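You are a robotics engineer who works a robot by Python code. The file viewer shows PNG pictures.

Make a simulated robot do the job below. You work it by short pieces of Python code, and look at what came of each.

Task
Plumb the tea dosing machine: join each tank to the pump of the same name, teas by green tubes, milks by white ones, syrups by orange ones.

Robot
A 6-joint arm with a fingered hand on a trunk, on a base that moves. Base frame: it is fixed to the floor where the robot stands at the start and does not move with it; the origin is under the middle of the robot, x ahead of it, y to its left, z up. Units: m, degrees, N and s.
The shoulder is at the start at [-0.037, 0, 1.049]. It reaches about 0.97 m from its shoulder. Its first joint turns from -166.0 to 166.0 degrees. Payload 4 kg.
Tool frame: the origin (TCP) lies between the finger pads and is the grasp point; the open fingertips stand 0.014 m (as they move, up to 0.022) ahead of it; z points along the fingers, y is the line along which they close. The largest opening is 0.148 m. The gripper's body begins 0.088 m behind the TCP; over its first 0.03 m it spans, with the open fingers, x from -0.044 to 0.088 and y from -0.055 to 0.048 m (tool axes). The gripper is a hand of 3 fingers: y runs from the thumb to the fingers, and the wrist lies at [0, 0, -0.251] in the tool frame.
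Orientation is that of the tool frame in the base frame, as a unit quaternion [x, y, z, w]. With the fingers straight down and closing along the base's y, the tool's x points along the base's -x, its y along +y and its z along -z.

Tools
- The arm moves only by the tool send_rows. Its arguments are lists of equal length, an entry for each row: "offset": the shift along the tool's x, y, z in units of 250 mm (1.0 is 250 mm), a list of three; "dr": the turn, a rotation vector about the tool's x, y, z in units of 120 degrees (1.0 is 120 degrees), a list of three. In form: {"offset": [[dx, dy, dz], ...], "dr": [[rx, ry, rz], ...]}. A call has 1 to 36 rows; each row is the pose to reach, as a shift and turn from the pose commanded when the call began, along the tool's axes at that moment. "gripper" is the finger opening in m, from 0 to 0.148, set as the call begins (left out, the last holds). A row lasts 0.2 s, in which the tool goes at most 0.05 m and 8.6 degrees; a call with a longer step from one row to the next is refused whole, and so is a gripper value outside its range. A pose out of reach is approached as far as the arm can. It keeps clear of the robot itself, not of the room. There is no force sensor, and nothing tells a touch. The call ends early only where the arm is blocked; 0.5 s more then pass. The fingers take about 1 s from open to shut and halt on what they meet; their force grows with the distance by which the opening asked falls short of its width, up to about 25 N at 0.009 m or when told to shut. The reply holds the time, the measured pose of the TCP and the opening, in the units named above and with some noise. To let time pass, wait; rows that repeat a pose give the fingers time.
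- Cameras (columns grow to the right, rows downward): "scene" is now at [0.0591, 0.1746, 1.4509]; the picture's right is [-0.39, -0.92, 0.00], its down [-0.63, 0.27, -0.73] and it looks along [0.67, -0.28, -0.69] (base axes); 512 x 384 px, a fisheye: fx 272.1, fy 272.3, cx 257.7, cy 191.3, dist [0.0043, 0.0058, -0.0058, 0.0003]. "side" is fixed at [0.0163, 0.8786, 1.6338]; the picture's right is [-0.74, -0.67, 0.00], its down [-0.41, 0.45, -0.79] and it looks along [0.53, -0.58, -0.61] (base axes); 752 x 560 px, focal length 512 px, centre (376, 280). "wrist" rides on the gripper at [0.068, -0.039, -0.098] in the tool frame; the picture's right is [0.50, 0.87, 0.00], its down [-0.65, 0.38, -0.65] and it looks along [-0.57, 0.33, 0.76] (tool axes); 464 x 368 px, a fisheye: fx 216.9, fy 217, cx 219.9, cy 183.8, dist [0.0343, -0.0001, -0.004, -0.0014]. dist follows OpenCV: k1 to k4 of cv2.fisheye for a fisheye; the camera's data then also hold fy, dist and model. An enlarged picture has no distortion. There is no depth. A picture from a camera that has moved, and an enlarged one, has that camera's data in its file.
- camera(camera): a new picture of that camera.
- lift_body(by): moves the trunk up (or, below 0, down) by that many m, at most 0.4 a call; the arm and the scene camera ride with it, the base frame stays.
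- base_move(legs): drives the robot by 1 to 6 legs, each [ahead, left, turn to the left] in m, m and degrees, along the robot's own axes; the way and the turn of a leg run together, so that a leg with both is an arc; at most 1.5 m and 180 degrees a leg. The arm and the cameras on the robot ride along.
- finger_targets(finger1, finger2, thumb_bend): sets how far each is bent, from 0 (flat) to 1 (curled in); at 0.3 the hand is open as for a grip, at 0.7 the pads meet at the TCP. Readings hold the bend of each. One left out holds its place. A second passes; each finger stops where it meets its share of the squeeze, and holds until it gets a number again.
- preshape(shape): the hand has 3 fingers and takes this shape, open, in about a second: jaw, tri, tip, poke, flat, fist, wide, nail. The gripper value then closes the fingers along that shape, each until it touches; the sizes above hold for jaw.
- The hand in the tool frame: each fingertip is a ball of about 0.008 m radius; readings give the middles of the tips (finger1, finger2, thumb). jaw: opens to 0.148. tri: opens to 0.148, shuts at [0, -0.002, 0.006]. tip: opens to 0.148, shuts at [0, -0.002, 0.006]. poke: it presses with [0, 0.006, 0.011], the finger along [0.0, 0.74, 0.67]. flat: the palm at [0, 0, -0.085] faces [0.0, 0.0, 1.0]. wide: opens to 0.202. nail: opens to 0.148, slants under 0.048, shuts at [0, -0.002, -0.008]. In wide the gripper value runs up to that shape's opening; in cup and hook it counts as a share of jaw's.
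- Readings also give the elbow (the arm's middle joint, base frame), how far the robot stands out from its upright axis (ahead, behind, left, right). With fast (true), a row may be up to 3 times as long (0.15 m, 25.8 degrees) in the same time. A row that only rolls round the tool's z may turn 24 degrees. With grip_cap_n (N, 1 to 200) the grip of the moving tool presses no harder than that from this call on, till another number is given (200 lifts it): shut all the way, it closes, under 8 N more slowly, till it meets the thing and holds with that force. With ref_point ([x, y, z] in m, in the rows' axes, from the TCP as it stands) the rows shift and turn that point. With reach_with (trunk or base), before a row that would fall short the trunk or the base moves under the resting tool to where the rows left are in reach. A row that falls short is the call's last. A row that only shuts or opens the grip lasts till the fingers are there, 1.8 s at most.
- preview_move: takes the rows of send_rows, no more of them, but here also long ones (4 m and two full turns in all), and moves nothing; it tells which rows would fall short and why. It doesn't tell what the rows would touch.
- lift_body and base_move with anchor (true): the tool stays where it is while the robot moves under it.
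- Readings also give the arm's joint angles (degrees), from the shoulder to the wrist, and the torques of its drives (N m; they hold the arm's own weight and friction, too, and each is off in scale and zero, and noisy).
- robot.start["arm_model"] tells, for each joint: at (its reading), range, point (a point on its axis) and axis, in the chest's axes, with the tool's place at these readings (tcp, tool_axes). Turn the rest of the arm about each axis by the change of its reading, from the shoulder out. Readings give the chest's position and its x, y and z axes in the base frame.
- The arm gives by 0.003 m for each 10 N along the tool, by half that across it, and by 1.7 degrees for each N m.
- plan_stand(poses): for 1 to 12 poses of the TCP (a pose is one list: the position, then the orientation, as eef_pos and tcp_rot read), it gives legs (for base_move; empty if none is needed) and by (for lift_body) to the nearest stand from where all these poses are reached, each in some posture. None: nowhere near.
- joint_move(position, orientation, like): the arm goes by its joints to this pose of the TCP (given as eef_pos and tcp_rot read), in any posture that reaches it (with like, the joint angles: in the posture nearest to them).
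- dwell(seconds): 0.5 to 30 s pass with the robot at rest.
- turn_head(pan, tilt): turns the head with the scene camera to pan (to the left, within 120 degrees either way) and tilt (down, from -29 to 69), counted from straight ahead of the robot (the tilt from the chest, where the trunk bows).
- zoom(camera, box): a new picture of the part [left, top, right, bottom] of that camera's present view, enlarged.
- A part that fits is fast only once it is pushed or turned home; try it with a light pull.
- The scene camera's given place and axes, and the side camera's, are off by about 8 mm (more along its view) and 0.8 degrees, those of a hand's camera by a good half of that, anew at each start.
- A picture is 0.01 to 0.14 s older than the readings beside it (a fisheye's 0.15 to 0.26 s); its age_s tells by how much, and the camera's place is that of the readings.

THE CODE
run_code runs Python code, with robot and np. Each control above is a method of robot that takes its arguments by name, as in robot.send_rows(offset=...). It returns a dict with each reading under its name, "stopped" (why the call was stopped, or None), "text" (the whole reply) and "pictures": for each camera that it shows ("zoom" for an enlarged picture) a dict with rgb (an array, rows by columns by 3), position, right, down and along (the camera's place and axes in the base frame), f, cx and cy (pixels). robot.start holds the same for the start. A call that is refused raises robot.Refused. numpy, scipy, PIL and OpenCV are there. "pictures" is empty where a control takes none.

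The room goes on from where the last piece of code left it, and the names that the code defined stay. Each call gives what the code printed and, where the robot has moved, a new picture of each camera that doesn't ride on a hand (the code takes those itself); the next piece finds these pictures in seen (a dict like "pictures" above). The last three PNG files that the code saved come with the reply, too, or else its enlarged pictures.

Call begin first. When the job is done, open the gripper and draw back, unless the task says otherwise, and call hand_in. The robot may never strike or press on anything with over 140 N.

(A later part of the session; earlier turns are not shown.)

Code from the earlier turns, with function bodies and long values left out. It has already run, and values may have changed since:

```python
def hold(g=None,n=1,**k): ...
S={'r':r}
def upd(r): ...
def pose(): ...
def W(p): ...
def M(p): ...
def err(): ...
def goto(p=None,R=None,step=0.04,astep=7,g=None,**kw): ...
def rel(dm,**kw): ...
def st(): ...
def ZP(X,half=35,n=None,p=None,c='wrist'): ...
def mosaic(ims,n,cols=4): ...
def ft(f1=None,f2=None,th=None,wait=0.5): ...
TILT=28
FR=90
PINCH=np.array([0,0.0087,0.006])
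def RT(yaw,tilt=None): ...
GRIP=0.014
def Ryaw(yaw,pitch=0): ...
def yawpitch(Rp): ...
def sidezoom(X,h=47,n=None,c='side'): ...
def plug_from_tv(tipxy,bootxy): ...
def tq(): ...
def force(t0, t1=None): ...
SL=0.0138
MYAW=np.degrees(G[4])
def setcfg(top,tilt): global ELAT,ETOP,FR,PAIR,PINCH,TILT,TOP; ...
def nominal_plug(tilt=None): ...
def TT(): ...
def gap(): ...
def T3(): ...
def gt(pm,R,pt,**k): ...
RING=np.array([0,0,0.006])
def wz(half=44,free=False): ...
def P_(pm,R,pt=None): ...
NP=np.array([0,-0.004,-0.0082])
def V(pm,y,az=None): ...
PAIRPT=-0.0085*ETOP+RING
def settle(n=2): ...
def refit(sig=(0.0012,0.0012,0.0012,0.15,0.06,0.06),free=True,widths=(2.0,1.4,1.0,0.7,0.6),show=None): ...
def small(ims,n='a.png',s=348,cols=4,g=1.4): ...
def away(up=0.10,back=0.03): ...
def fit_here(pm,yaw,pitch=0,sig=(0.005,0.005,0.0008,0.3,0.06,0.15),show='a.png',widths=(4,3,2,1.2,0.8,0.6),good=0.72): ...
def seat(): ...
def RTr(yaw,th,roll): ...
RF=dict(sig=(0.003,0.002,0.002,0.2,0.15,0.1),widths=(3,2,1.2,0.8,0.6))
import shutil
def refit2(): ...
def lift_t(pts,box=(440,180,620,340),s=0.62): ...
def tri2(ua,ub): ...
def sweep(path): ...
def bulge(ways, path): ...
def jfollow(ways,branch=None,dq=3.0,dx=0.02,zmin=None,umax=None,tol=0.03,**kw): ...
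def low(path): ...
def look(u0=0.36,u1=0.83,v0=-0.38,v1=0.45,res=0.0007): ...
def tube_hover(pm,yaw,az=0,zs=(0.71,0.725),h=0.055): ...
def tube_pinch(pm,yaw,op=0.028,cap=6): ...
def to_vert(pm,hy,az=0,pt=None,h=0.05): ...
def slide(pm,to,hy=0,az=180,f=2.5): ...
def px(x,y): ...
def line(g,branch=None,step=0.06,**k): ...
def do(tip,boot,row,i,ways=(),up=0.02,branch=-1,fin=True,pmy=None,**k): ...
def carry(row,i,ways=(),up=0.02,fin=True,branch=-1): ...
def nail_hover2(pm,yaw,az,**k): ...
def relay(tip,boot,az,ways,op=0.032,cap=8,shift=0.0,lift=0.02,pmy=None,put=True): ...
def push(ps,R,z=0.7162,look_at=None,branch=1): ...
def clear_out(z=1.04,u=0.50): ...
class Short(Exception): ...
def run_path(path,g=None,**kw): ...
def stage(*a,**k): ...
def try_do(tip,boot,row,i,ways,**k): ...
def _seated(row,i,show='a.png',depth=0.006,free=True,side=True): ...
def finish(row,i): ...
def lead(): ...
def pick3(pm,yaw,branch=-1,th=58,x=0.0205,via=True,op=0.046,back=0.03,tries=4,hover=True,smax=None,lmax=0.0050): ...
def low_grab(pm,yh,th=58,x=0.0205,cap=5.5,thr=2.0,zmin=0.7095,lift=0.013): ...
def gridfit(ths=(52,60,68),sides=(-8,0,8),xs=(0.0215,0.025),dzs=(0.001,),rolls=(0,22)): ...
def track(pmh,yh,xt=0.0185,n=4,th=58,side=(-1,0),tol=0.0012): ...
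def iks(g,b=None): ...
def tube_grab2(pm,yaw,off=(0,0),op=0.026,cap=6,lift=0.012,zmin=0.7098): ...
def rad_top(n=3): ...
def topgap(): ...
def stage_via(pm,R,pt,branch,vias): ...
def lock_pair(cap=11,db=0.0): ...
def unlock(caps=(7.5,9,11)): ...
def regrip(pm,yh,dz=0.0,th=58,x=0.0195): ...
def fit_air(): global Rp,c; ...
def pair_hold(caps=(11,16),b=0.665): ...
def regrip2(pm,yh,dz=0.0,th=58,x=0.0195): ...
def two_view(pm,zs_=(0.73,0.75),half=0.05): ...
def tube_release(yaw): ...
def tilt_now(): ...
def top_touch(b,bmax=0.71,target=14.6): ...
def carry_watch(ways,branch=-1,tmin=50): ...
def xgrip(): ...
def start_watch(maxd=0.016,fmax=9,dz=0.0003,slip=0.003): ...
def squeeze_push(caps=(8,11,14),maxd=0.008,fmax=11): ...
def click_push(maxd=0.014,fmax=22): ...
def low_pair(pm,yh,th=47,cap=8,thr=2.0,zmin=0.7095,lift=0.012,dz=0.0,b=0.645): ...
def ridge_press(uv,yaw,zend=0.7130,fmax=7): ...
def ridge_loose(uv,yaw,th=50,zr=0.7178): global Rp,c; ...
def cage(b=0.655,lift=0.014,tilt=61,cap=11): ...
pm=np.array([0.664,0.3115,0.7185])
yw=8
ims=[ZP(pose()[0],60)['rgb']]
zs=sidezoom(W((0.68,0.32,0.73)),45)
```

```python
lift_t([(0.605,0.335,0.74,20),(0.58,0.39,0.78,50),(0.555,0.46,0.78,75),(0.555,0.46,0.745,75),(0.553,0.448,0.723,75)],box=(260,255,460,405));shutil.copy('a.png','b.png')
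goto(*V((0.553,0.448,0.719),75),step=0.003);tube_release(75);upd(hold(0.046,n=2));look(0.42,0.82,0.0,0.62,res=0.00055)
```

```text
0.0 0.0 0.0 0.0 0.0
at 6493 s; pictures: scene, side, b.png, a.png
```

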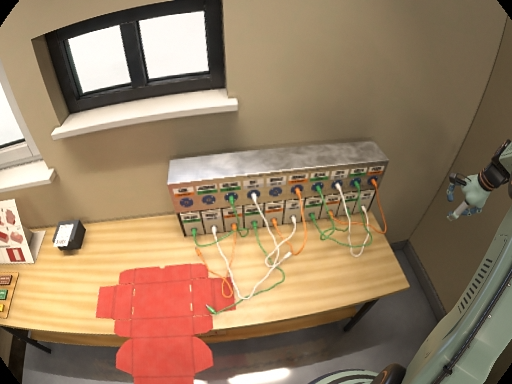

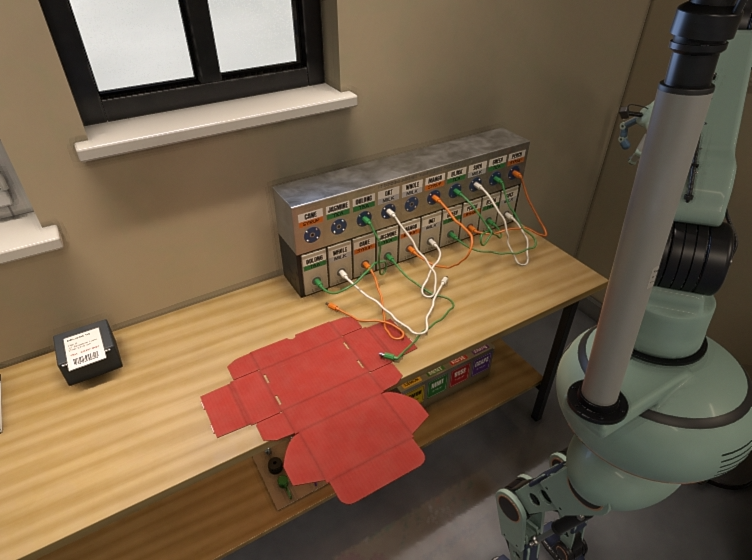

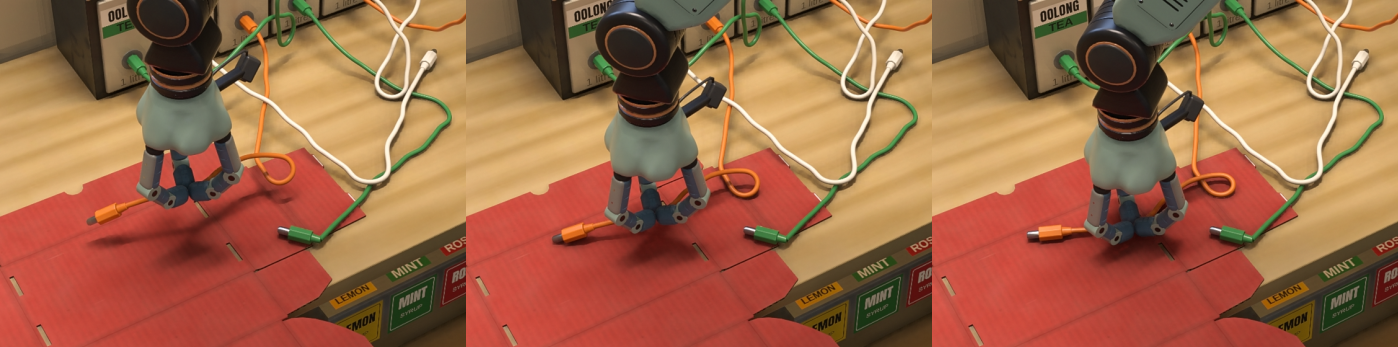

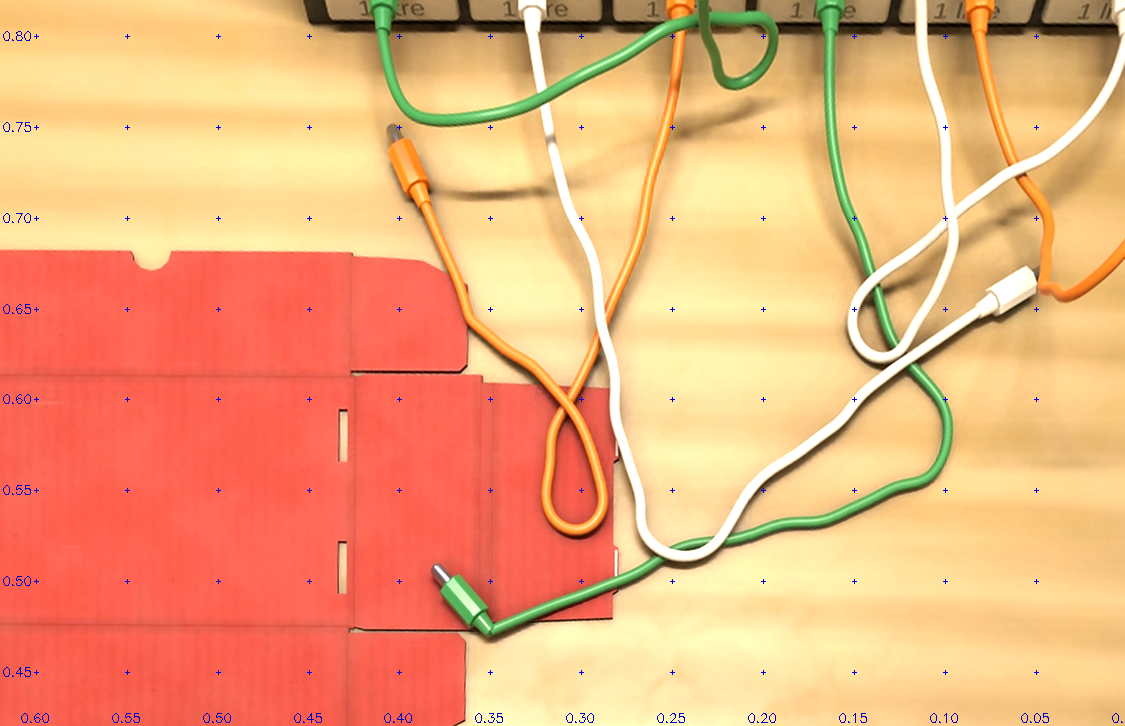

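```python
pm,yaw=plug_from_tv((392,124),(427,203));print(pm,yaw);d=M(Ryaw(yaw)[:,0]);R=RT(yaw,56)
print(iks(P_(pm,R,PAIRPT),-1))
upd(robot.preshape(shape='jaw'));upd(hold(0.05,n=1));stage_via(pm,R,PAIRPT,-1,[(0.45,45,55),(0.475,80,57)]);line(P_(pm-0.08*d+[0,0,0.10],R,PAIRPT),-1)
line(P_(pm-0.05*d+[0,0,0.022],R,PAIRPT),-1);settle(2)
fit_here(pm,yaw,show=None);zs=sidezoom(W(pm+[0,0,0.02]),30)
small(S['ims']+[ZP(W(pm+[0,0,0.015]),80)['rgb'],zs['rgb'][48:512,144:608]],s=464,g=1.1)
```

```text
[0.726 0.393 0.712] 23.895161415070362
[[-26, 76, 0, 83, 5, -40, 56]]
plug [0.7237 0.3946 0.7125] [22.4 -2. ] {'x': [-1.4, 2.4, 0.5, 35.7, 1.4, -2.1], 'inl': 111, 'n': 116, 'mad': 0.071}
at 6511 s; pictures: scene, side, a.png
```

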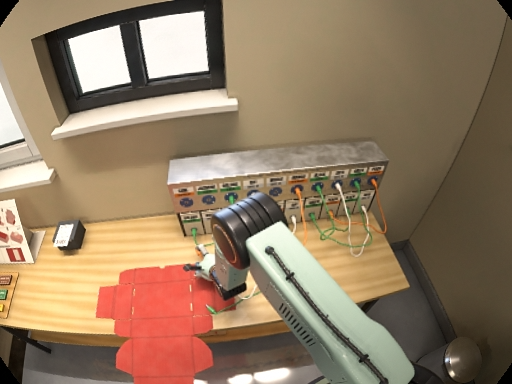

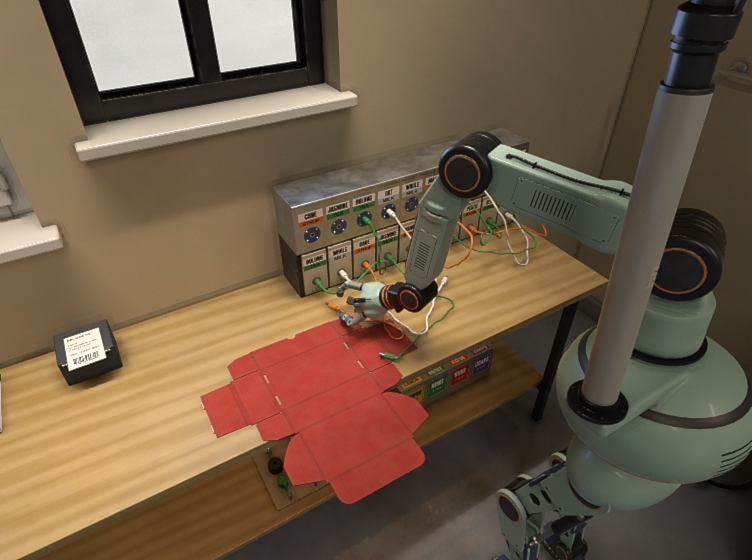

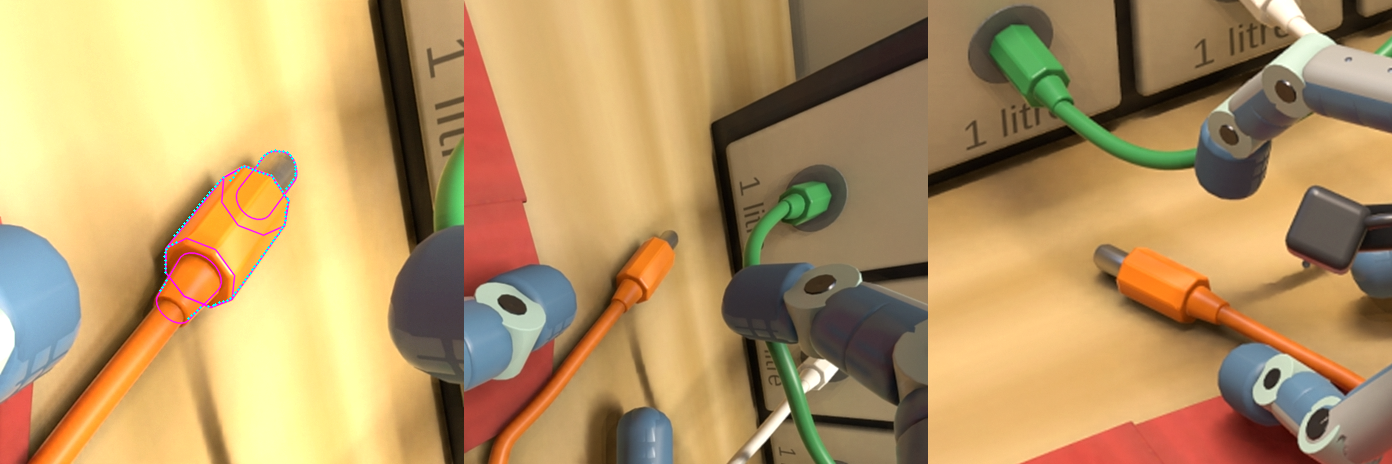

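```python
c,Rp=S['tp'];yh=yawpitch(Rp)[0];a=M(Ryaw(yh)[:,0]);pmh=M(c)-0.0165*a;pmh[2]=0.7185;Rr=RTr(yh,57,2)
upd(hold(0.027,n=3,grip_cap_n=5.5));gt(pmh-0.035*a+[0,0,0.004],Rr,PAIRPT,step=0.005,astep=2);t0=tq();gt(pmh-0.012*a,Rr,PAIRPT,step=0.004);gt(pmh,Rr,PAIRPT,step=0.003);upd(hold(0.0225,n=3));settle(1);print(force(t0).round(1))
ims=list(fit_air())+[ZP(pose()[0],80)['rgb']];small(ims,s=464,g=1.1)
```

```text
[-5.5 -2.3  2.6]
plug [0.7229 0.3947 0.7127] [22.  -3.2] {'x': [-0.7, 0.4, 0.1, -9.9, 1.3, -0.3], 'inl': 117, 'n': 120, 'mad': 0.066}
eff tilt 60.4 side -0.5 tip [ 1.6  0.4 35. ] fingers [[-16.8, -17.2, 4.6], [-17.2, 15.7, 5.2], [-1.6, -0.5, 31.3]] seat 4.9 33.0
at 6518 s; pictures: scene, side, a.png
```

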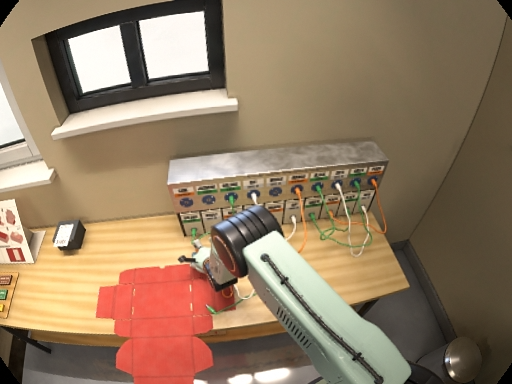

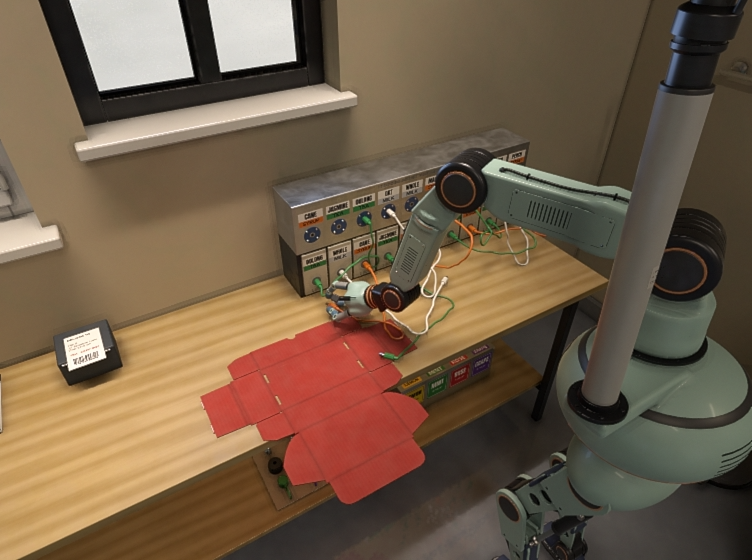

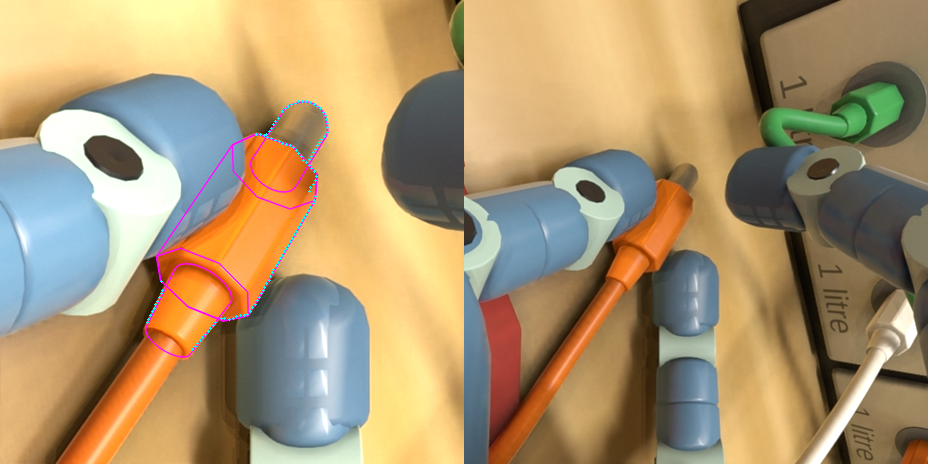

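```python
t1=tq();log=[]
for z in (0.7165,0.715,0.714,0.7132,0.7125):
    pmh[2]=z;gt(pmh,Rr,PAIRPT);upd(hold(n=1));F=force(t1);log.append((z,F.round(1).tolist()))
    if F[2]>3: break
print(log);upd(hold(0.018,n=2));upd(hold(n=1,grip_cap_n=11));b=0.665;ft(f1=b,wait=0);ft(f2=0.72,th=0.72,wait=0);print(T3(),gap())
pm2=pmh-0.02*a+[0,0.012,0.007];gt(pm2,Rr,PAIRPT,step=0.003);print(gap())
jfollow([P_((0.655,0.47,0.726),RTr(50,57,2),PAIRPT)],-1,dq=1.5,dx=0.008);settle(2)
Rn=nominal_plug(59)[1];S['h']=(TT()[PAIR].mean(0)+0.017*Rn[:,0]-0.002*Rn[:,2],Rn);refit(**RF);print('seat %.1f top %.1f x %.1f'%(seat()*1e3,topgap()*1e3,xgrip()*1e3))
zs=sidezoom(W((0.74,0.33,0.80)),55);small(S['ims']+[zs['rgb'][48:512,144:608]],s=464,g=1.1)
```

```text
[(0.7165, [-0.7, -0.5, 0.8]), (0.715, [0.4, -0.0, 0.6]), (0.714, [1.8, 0.8, 0.1]), (0.7132, [2.6, 0.8, 1.6]), (0.7125, [-0.9, -1.4, 4.8])]
[[-6.4, -14.5, 7.3], [-7.9, 12.9, 7.0], [14.4, 0.4, 5.3]] 27.5
27.5
refit eff tilt 60.2 side 0.0 tip [ 5.3  4.2 34.5] fingers [[-16.3, -13.5, 2.1], [-17.3, 13.9, 1.0], [-7.7, 1.4, 21.2]] 96 111 0.059 27.5
seat 1.6 top 21.2 x 16.8
at 6532 s; pictures: scene, side, a.png
```

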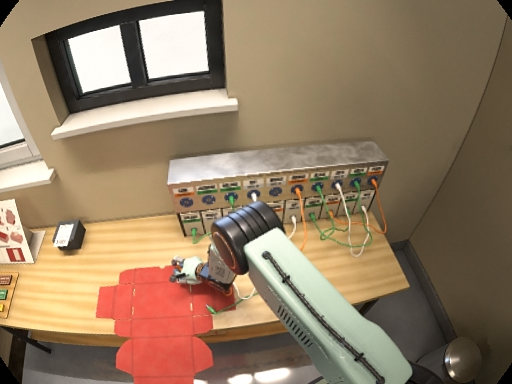

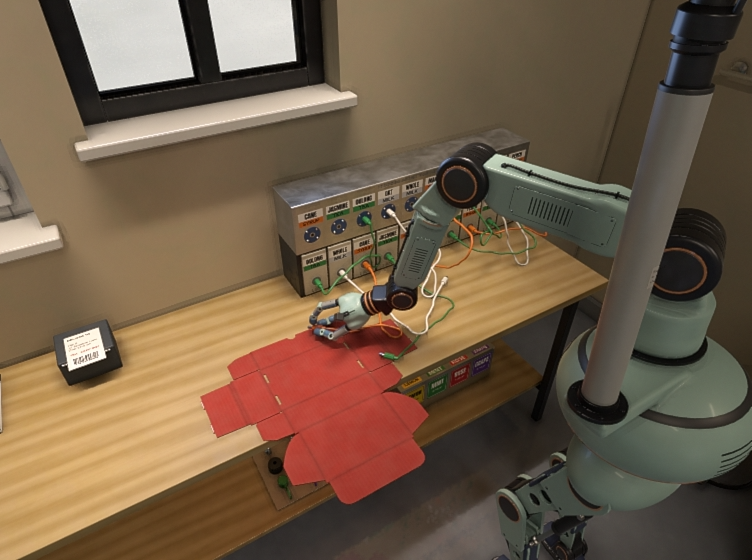

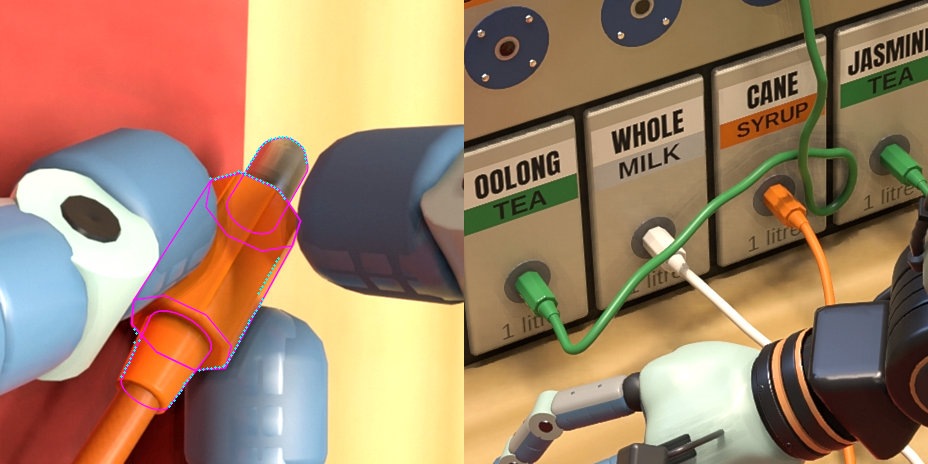

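```python
import inspect
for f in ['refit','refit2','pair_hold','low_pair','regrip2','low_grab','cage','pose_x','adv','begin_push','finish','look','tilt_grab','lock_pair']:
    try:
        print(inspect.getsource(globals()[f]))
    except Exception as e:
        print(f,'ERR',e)
print(RF)
upd(hold(n=1));refit(**RF);print(seat(),topgap(),xgrip(),tilt_now(),gap())
sc=robot.camera(camera='scene')['pictures']['scene']['rgb']
mosaic(S['ims']+[sc],'a.png')
```

```text
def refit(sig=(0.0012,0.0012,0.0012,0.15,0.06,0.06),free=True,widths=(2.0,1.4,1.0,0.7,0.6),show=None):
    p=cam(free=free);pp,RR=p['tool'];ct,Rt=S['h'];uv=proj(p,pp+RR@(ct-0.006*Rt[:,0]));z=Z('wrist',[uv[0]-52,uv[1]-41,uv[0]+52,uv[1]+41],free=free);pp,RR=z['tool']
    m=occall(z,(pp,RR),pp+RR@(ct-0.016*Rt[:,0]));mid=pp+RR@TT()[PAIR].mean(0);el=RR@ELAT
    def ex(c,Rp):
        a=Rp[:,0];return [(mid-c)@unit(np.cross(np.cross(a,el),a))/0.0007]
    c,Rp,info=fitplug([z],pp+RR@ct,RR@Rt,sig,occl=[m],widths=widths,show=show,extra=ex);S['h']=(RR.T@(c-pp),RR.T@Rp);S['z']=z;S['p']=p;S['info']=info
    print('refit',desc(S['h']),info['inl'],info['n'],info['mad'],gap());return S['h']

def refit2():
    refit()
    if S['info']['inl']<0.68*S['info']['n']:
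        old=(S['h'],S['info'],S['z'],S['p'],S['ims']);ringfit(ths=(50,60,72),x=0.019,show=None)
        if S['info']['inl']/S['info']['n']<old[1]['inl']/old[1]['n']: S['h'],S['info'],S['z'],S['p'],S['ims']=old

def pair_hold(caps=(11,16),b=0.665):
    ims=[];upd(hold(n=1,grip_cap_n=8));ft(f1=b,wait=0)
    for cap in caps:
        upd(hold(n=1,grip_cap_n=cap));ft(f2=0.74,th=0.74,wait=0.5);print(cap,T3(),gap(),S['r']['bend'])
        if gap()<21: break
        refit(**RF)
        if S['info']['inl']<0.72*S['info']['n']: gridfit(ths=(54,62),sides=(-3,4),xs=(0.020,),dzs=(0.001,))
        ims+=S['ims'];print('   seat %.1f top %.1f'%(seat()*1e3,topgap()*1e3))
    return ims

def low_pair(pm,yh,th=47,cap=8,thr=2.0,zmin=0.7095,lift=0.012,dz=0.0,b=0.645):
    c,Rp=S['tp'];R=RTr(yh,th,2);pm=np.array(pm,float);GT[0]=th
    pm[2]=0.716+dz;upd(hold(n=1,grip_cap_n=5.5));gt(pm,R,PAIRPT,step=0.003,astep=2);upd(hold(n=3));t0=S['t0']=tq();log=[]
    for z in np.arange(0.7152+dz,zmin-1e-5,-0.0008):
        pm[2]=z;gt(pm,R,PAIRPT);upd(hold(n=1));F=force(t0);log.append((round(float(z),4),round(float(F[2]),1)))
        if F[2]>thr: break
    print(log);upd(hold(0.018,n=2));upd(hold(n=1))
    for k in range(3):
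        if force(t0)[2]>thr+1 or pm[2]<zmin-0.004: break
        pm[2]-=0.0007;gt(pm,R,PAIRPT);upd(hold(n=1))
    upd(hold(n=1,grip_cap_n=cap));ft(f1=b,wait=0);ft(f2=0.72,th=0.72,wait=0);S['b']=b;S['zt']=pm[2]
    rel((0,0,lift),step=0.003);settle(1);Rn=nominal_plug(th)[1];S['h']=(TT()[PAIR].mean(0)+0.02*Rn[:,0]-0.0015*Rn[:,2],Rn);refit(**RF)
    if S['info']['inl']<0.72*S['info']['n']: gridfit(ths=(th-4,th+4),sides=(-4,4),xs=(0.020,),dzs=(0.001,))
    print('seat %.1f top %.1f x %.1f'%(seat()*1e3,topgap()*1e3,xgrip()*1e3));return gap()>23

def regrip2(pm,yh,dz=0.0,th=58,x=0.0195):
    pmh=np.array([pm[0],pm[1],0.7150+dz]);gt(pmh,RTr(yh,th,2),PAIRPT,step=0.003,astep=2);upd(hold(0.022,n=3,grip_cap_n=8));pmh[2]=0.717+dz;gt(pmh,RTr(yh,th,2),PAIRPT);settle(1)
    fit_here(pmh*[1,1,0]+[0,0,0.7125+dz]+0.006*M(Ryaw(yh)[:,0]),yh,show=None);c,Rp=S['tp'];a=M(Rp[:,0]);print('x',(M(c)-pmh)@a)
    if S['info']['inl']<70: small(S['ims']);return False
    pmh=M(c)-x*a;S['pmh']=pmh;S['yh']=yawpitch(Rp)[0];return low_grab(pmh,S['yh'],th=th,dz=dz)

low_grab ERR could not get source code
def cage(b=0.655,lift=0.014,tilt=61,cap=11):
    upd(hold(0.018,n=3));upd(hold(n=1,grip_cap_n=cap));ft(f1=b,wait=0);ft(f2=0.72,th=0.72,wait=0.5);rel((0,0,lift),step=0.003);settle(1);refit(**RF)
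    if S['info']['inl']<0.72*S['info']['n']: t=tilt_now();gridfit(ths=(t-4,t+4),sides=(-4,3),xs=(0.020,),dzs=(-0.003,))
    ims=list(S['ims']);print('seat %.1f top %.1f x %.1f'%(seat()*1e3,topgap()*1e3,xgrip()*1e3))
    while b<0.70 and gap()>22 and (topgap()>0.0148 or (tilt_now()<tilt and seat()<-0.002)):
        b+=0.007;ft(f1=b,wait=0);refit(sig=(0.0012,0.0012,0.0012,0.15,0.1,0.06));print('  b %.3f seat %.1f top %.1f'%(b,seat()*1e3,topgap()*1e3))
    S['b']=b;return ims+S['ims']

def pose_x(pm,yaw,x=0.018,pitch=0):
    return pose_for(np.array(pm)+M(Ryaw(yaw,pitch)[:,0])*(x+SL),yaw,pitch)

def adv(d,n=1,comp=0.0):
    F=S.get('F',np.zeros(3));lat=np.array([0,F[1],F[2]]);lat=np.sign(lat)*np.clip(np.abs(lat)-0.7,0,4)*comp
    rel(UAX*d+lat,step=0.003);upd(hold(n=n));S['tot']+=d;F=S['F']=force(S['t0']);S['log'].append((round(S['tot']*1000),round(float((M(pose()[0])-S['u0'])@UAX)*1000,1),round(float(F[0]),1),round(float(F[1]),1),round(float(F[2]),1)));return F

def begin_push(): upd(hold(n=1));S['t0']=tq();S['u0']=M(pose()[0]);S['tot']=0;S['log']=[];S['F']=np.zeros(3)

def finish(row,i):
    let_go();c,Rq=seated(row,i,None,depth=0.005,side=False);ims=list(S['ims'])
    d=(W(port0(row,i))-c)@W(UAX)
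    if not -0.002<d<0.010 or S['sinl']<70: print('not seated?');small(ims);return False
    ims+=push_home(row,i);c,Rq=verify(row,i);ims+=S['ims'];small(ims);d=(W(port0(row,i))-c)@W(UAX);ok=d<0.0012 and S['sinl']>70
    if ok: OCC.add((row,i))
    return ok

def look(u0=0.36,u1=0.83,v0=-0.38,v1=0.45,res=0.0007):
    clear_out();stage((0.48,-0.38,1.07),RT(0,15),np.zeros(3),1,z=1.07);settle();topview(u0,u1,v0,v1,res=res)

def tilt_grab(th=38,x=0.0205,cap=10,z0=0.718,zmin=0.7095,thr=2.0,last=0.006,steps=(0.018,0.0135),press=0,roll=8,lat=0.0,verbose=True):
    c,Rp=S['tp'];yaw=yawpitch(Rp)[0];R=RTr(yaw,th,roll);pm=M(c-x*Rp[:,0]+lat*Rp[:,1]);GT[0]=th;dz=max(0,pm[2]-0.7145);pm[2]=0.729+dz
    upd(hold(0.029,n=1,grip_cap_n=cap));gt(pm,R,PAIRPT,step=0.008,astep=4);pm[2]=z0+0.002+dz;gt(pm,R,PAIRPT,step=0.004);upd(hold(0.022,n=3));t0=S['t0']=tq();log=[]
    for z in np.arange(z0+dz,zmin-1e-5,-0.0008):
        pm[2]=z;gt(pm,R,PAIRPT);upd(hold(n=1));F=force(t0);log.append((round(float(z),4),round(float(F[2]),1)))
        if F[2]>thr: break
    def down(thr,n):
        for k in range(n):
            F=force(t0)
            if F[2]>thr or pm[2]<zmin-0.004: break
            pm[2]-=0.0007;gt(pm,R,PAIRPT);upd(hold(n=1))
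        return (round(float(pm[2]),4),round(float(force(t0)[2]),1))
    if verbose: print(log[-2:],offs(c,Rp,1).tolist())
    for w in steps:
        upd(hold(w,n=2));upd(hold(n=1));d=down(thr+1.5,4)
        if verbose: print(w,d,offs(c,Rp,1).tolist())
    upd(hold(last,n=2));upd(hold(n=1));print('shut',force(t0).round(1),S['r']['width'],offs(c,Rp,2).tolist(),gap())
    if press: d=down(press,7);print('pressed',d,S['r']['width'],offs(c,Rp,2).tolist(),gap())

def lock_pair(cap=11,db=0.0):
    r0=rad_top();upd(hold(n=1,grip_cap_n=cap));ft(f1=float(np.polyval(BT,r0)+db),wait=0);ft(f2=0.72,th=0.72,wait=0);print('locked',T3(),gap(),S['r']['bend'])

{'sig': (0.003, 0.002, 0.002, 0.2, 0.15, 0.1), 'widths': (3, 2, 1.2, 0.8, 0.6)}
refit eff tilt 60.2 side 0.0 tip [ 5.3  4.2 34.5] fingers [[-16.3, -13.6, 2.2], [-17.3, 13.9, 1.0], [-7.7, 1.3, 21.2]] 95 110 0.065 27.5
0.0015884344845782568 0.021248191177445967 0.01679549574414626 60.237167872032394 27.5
at 6532 s; pictures: scene, side, a.png
```

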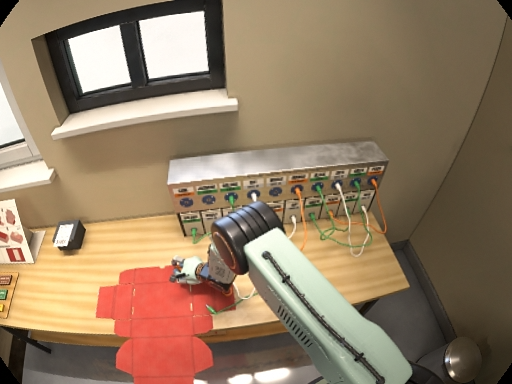

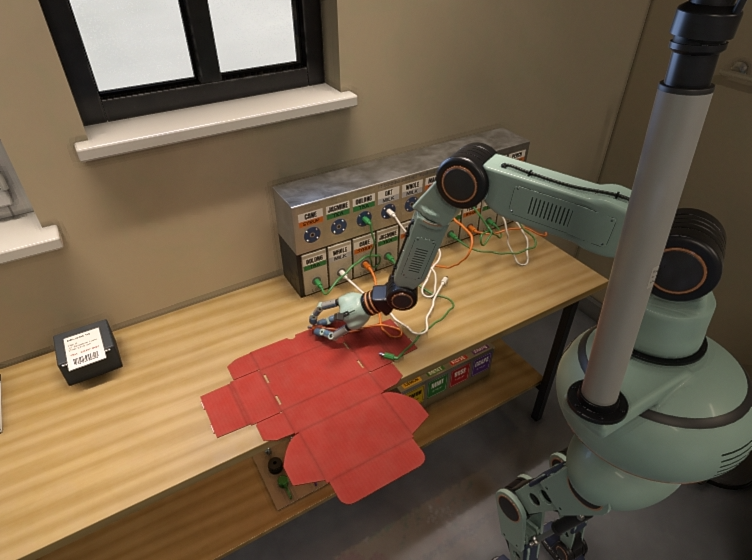

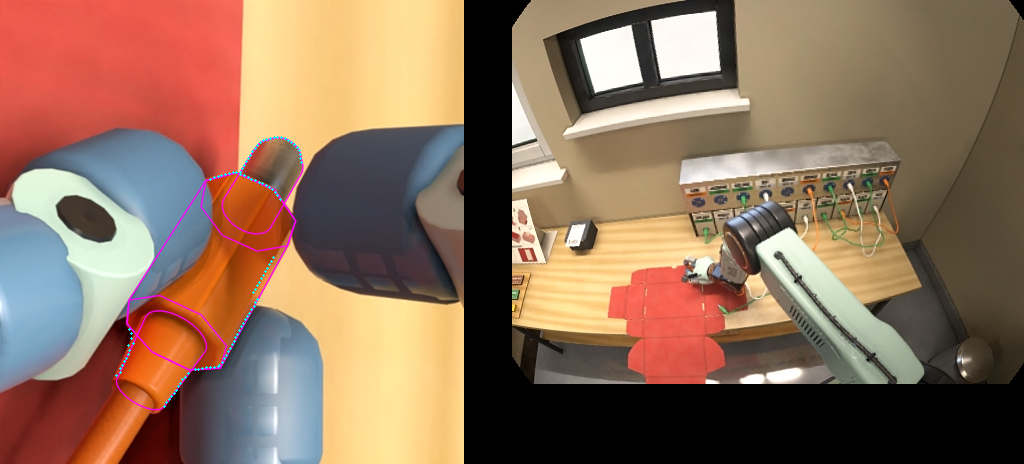

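```python
ims=[]
for cap in (15,19):
    upd(hold(n=1,grip_cap_n=cap));ft(f2=0.74,th=0.74,wait=0.5);refit(**RF);ims+=S['ims']
    print(cap,'seat %.1f top %.1f x %.1f tilt %.1f'%(seat()*1e3,topgap()*1e3,xgrip()*1e3,tilt_now()),gap(),S['r']['bend'])
    if seat()>0.0026: break
small(ims)
```

```text
refit eff tilt 59.4 side 0.9 tip [ 6.8  6.4 33.4] fingers [[-15.9, -12.4, 1.3], [-15.6, 12.5, 0.5], [-7.6, 2.8, 18.9]] 86 93 0.129 24.9
15 seat 0.9 top 18.9 x 15.7 tilt 59.4 24.9 [0.66, 0.66, 0.69]
refit eff tilt 59.6 side 5.8 tip [ 7.3  7.9 33.2] fingers [[-17.4, -13.4, -0.4], [-15.9, 12.5, 2.4], [-7.7, 5.8, 17.8]] 70 84 0.059 26.1
19 seat 1.0 top 17.8 x 16.7 tilt 59.6 26.1 [0.66, 0.63, 0.7]
at 6536 s; pictures: scene, side, a.png
```

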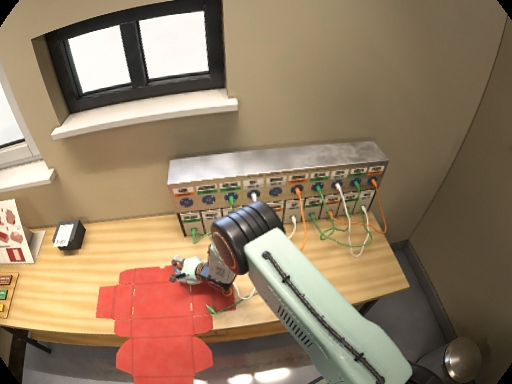

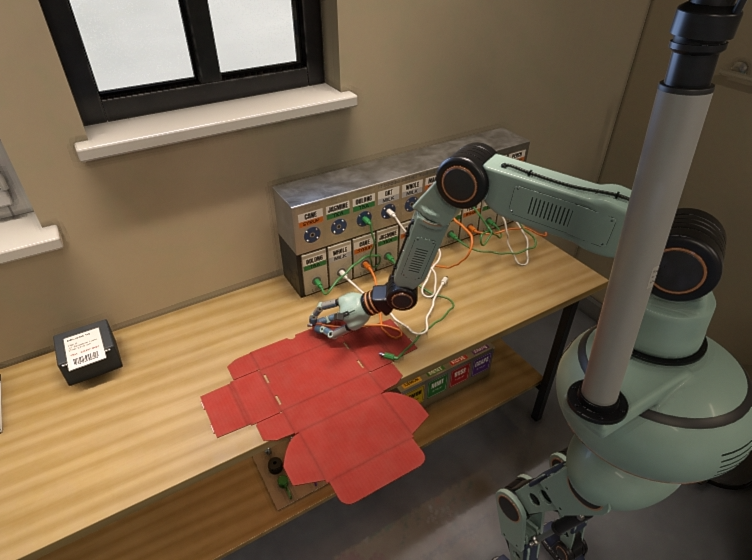

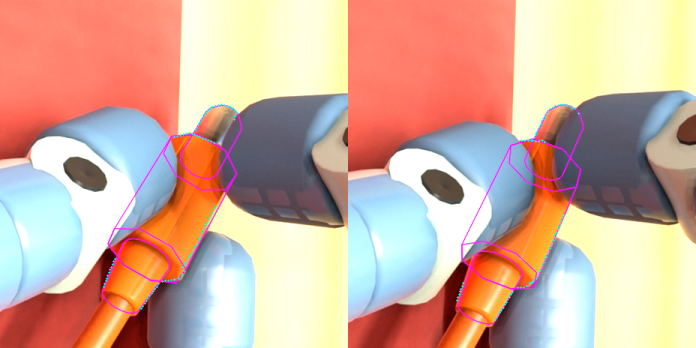

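```python
h0=S['h'];refit(**RF);print('seat %.1f top %.1f x %.1f tilt %.1f'%(seat()*1e3,topgap()*1e3,xgrip()*1e3,tilt_now()),gap(),S['r']['bend'],T3())
ims=list(S['ims'])
print(PAIR,TOP,TT(),ELAT,ETOP)
small(ims+[wz()['rgb']])
```

```text
refit eff tilt 59.2 side 6.1 tip [ 7.2  7.9 33.4] fingers [[-17.6, -13.2, -0.1], [-15.9, 12.7, 2.8], [-7.7, 5.9, 18.0]] 71 85 0.052 26.1
seat 1.3 top 18.0 x 16.8 tilt 59.2 26.1 [0.66, 0.63, 0.7] [[-5.1, -19.7, 7.8], [-3.2, 6.2, 5.4], [14.4, 0.4, 5.3]]
[1, 2] 0 [[ 0.0127  0.0069  0.0053]
 [-0.0143  0.0145  0.0078]
 [ 0.0003 -0.007   0.0054]] [ 0.5   -0.866  0.   ] [0.866 0.5   0.   ]
at 6536 s; pictures: a.png
```

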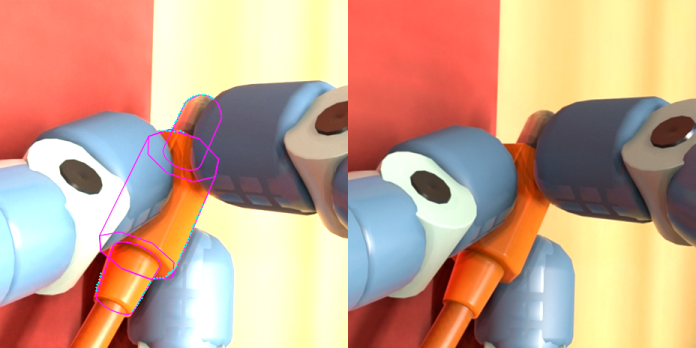

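```python
ims=[]
def rep(tag=''):
    print(tag,'seat %.1f top %.1f x %.1f tilt %.1f'%(seat()*1e3,topgap()*1e3,xgrip()*1e3,tilt_now()),gap(),S['r']['bend'])
for t in (0.692,0.684):
    ft(f2=0.74,th=t,wait=0);refit(**RF);ims+=S['ims'];rep(t)
    if seat()>0.0026 or gap()<21: break
small(ims)
```

```text
refit eff tilt 62.9 side 3.6 tip [ 8.   4.2 31.6] fingers [[-16.0, -11.6, -0.9], [-14.3, 13.8, -3.0], [-7.1, 1.3, 16.8]] 46 74 0.175 25.6
0.692 seat -2.0 top 16.8 x 15.2 tilt 62.9 25.6 [0.66, 0.67, 0.68]
refit eff tilt 60.7 side 3.1 tip [10.1  2.9 30.4] fingers [[-15.5, -11.6, 3.6], [-14.3, 12.5, -4.3], [-6.1, -1.1, 16.0]] 44 87 0.208 25.3
0.684 seat -0.3 top 16.0 x 14.9 tilt 60.7 25.3 [0.66, 0.7, 0.67]
at 6538 s; pictures: scene, side, a.png
```

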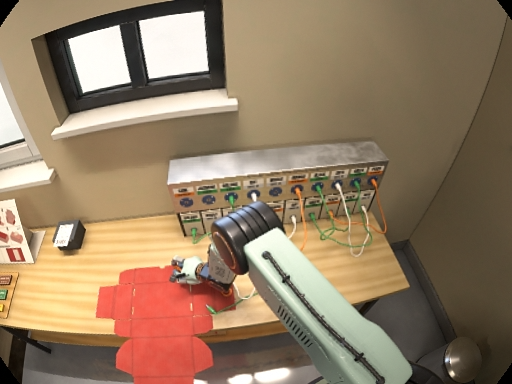

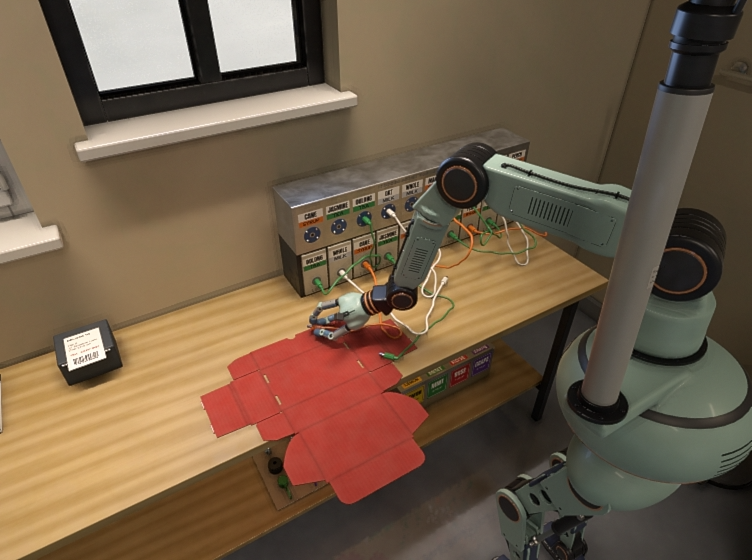

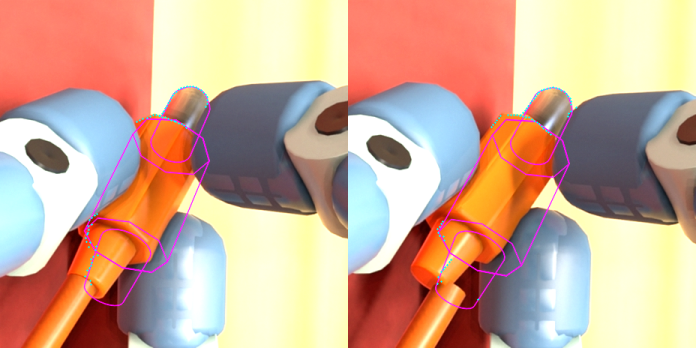

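```python
gridfit(ths=(54,62),sides=(-10,-3,4),xs=(0.017,),dzs=(0.001,));rep();print(T3());small(S['ims'])
```

```text
eff tilt 56.8 side 6.2 tip [12.8  8.3 31.5] fingers [[-16.6, -10.6, 4.0], [-19.2, 10.2, 0.4], [-8.3, 3.5, 13.7]] {'x': [0.8, 0.4, -1.4, 10.7, 2.9, 1.9], 'inl': 32, 'n': 83, 'mad': 0.147} 0.0047 seat 0.0021899455763227157 lead 0.009608207928795074
 seat 2.2 top 13.7 x 17.9 tilt 56.8 21.2 [0.66, 0.69, 0.68]
[[2.6, -14.5, 5.0], [-3.0, 5.8, 2.9], [14.4, 0.4, 5.3]]
at 6539 s; pictures: scene, side, a.png
```

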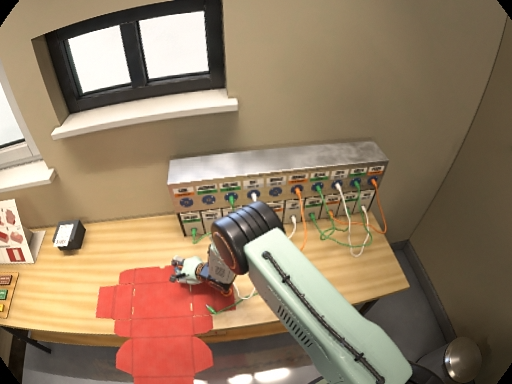

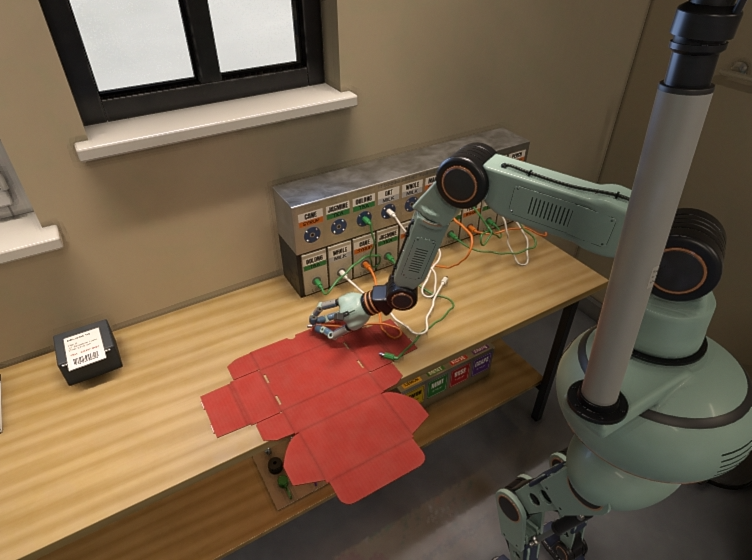

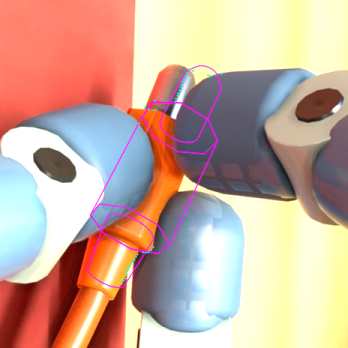

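```python
upd(hold(0.03,n=3,grip_cap_n=10))
import types
fs={k:v for k,v in globals().items() if isinstance(v,types.FunctionType)}
print(len(fs),list(fs))
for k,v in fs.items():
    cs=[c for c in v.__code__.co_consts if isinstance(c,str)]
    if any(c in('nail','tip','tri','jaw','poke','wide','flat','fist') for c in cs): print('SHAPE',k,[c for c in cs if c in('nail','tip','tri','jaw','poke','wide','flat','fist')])
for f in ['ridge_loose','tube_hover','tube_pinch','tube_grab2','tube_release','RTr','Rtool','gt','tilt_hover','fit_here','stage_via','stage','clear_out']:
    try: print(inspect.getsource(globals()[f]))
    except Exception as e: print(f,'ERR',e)
print(SL,GRIP,PINCH,PAIRPT,NP,RING,TILT,FR,MYAW)
```

```text
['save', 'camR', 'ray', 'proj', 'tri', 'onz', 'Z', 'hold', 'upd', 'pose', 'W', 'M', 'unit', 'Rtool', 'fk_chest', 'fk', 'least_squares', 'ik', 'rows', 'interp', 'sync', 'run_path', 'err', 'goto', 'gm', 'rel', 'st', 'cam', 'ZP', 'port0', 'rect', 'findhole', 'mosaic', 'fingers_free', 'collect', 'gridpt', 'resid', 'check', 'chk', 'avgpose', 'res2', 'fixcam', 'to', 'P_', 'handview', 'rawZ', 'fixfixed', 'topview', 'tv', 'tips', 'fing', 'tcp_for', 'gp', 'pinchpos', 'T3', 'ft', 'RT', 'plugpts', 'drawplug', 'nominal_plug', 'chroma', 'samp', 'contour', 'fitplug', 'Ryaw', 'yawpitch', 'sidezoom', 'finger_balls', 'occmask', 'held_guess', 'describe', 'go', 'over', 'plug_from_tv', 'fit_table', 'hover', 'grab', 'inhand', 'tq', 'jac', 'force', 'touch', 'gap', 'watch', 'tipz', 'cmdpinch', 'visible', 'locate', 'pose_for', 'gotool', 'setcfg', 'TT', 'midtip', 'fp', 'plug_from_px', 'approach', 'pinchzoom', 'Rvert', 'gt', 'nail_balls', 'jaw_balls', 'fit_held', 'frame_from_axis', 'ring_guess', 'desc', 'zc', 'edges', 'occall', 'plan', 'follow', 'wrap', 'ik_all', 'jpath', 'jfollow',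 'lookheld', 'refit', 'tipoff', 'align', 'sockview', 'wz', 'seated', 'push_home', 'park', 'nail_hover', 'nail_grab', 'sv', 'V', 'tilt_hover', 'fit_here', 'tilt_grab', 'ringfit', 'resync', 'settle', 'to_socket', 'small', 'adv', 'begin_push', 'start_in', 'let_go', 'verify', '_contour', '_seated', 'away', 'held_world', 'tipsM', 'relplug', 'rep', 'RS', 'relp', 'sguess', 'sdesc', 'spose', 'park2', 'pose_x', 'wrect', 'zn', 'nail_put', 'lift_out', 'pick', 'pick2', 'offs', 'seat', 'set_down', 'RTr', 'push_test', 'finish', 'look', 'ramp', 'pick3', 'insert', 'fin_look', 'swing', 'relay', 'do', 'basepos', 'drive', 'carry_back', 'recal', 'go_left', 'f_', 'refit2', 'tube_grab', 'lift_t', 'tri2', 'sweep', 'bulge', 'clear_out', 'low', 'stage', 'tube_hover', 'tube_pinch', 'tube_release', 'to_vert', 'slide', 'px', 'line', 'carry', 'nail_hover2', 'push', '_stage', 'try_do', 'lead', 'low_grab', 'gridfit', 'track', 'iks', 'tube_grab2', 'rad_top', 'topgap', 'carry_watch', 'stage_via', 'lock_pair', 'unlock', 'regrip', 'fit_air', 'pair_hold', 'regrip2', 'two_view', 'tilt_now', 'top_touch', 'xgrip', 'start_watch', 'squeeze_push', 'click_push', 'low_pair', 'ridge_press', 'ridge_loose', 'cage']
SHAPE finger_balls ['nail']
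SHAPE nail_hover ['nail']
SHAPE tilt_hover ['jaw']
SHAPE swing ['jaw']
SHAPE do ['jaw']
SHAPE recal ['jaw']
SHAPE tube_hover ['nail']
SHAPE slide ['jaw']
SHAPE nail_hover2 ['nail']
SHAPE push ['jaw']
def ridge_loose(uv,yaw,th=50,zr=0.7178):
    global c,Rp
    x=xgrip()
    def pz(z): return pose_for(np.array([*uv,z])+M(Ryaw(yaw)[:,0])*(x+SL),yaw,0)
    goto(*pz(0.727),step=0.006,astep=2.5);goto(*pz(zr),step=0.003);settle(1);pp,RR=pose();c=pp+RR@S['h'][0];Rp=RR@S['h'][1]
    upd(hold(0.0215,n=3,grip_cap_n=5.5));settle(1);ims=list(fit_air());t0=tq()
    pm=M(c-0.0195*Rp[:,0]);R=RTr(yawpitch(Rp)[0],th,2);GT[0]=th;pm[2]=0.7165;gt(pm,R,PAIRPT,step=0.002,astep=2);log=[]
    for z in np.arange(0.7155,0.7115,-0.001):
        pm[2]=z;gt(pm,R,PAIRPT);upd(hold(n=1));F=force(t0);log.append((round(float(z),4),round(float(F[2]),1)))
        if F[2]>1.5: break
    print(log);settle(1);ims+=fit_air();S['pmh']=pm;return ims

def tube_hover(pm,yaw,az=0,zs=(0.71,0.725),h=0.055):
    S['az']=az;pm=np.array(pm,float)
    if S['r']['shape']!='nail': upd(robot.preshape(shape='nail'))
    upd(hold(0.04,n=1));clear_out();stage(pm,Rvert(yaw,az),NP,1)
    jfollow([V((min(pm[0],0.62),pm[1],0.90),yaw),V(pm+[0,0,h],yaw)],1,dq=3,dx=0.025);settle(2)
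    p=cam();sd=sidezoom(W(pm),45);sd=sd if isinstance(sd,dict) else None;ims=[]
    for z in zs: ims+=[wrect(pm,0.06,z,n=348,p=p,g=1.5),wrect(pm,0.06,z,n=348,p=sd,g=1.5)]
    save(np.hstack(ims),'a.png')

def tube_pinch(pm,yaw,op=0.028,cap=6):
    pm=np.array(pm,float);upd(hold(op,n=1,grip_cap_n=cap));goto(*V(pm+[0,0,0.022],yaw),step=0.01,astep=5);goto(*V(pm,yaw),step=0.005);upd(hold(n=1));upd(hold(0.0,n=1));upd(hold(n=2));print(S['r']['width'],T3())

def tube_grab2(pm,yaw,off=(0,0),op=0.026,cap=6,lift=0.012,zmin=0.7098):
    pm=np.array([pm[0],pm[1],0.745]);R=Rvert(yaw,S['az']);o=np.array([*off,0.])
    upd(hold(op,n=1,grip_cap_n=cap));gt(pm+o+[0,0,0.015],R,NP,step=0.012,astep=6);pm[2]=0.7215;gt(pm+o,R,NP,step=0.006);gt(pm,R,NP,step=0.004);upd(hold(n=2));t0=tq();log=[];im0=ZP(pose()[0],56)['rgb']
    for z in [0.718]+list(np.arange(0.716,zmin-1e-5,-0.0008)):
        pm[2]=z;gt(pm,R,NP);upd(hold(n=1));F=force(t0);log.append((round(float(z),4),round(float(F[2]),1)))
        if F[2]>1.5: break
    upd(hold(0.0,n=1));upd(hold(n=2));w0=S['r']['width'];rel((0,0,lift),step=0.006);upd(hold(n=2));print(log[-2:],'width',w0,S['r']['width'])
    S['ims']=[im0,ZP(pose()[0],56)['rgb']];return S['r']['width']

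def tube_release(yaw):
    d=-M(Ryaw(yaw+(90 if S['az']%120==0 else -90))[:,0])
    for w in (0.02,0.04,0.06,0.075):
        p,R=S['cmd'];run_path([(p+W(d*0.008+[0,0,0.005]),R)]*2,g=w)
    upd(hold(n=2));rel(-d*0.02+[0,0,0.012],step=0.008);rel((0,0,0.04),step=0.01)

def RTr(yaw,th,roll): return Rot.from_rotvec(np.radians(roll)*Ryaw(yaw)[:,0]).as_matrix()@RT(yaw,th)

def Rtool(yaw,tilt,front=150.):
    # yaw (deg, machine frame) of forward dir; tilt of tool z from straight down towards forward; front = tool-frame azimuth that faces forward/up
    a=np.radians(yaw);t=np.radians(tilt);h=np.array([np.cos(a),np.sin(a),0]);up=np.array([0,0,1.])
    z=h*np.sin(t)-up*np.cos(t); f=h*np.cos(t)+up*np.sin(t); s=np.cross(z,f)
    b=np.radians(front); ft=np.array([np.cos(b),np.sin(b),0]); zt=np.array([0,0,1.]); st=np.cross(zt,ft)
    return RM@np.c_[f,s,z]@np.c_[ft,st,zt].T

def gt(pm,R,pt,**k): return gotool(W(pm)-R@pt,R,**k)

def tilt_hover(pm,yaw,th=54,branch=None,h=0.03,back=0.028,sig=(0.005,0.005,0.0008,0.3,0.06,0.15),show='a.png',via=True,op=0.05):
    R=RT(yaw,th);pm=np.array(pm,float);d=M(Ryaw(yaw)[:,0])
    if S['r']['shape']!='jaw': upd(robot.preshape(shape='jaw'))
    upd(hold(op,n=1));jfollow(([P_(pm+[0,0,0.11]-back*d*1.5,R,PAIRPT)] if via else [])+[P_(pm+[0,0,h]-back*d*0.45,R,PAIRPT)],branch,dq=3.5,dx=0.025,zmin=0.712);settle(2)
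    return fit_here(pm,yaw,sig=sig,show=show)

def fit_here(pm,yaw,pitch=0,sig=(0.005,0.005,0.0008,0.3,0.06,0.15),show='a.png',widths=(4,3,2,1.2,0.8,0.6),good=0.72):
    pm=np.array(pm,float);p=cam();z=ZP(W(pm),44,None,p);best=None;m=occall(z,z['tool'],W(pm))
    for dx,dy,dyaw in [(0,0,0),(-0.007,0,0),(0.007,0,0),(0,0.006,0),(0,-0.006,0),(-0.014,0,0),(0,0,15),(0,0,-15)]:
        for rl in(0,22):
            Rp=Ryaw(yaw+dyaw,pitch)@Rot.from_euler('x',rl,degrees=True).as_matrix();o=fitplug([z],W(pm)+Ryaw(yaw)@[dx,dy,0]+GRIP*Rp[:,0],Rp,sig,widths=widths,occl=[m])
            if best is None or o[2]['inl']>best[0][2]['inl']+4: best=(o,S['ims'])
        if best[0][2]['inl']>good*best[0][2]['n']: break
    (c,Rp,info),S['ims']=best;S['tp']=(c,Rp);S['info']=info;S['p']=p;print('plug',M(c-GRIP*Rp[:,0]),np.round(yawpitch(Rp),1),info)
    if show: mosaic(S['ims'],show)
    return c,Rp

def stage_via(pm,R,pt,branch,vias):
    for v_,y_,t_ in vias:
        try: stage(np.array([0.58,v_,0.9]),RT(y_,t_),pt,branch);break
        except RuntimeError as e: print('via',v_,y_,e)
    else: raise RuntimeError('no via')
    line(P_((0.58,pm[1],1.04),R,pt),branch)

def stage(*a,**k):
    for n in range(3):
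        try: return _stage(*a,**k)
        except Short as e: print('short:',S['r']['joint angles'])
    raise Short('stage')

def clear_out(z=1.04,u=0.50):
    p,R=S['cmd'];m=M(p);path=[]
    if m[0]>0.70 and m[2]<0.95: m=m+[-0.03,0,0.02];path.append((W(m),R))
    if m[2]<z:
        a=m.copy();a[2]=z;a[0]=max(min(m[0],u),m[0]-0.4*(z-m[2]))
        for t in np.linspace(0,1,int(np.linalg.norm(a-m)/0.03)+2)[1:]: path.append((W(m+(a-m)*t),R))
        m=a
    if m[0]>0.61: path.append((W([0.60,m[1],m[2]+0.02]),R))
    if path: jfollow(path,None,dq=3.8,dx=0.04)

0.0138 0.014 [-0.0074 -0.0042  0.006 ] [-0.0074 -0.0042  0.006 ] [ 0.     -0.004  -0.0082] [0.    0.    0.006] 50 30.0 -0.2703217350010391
at 6541 s; pictures: scene, side
```

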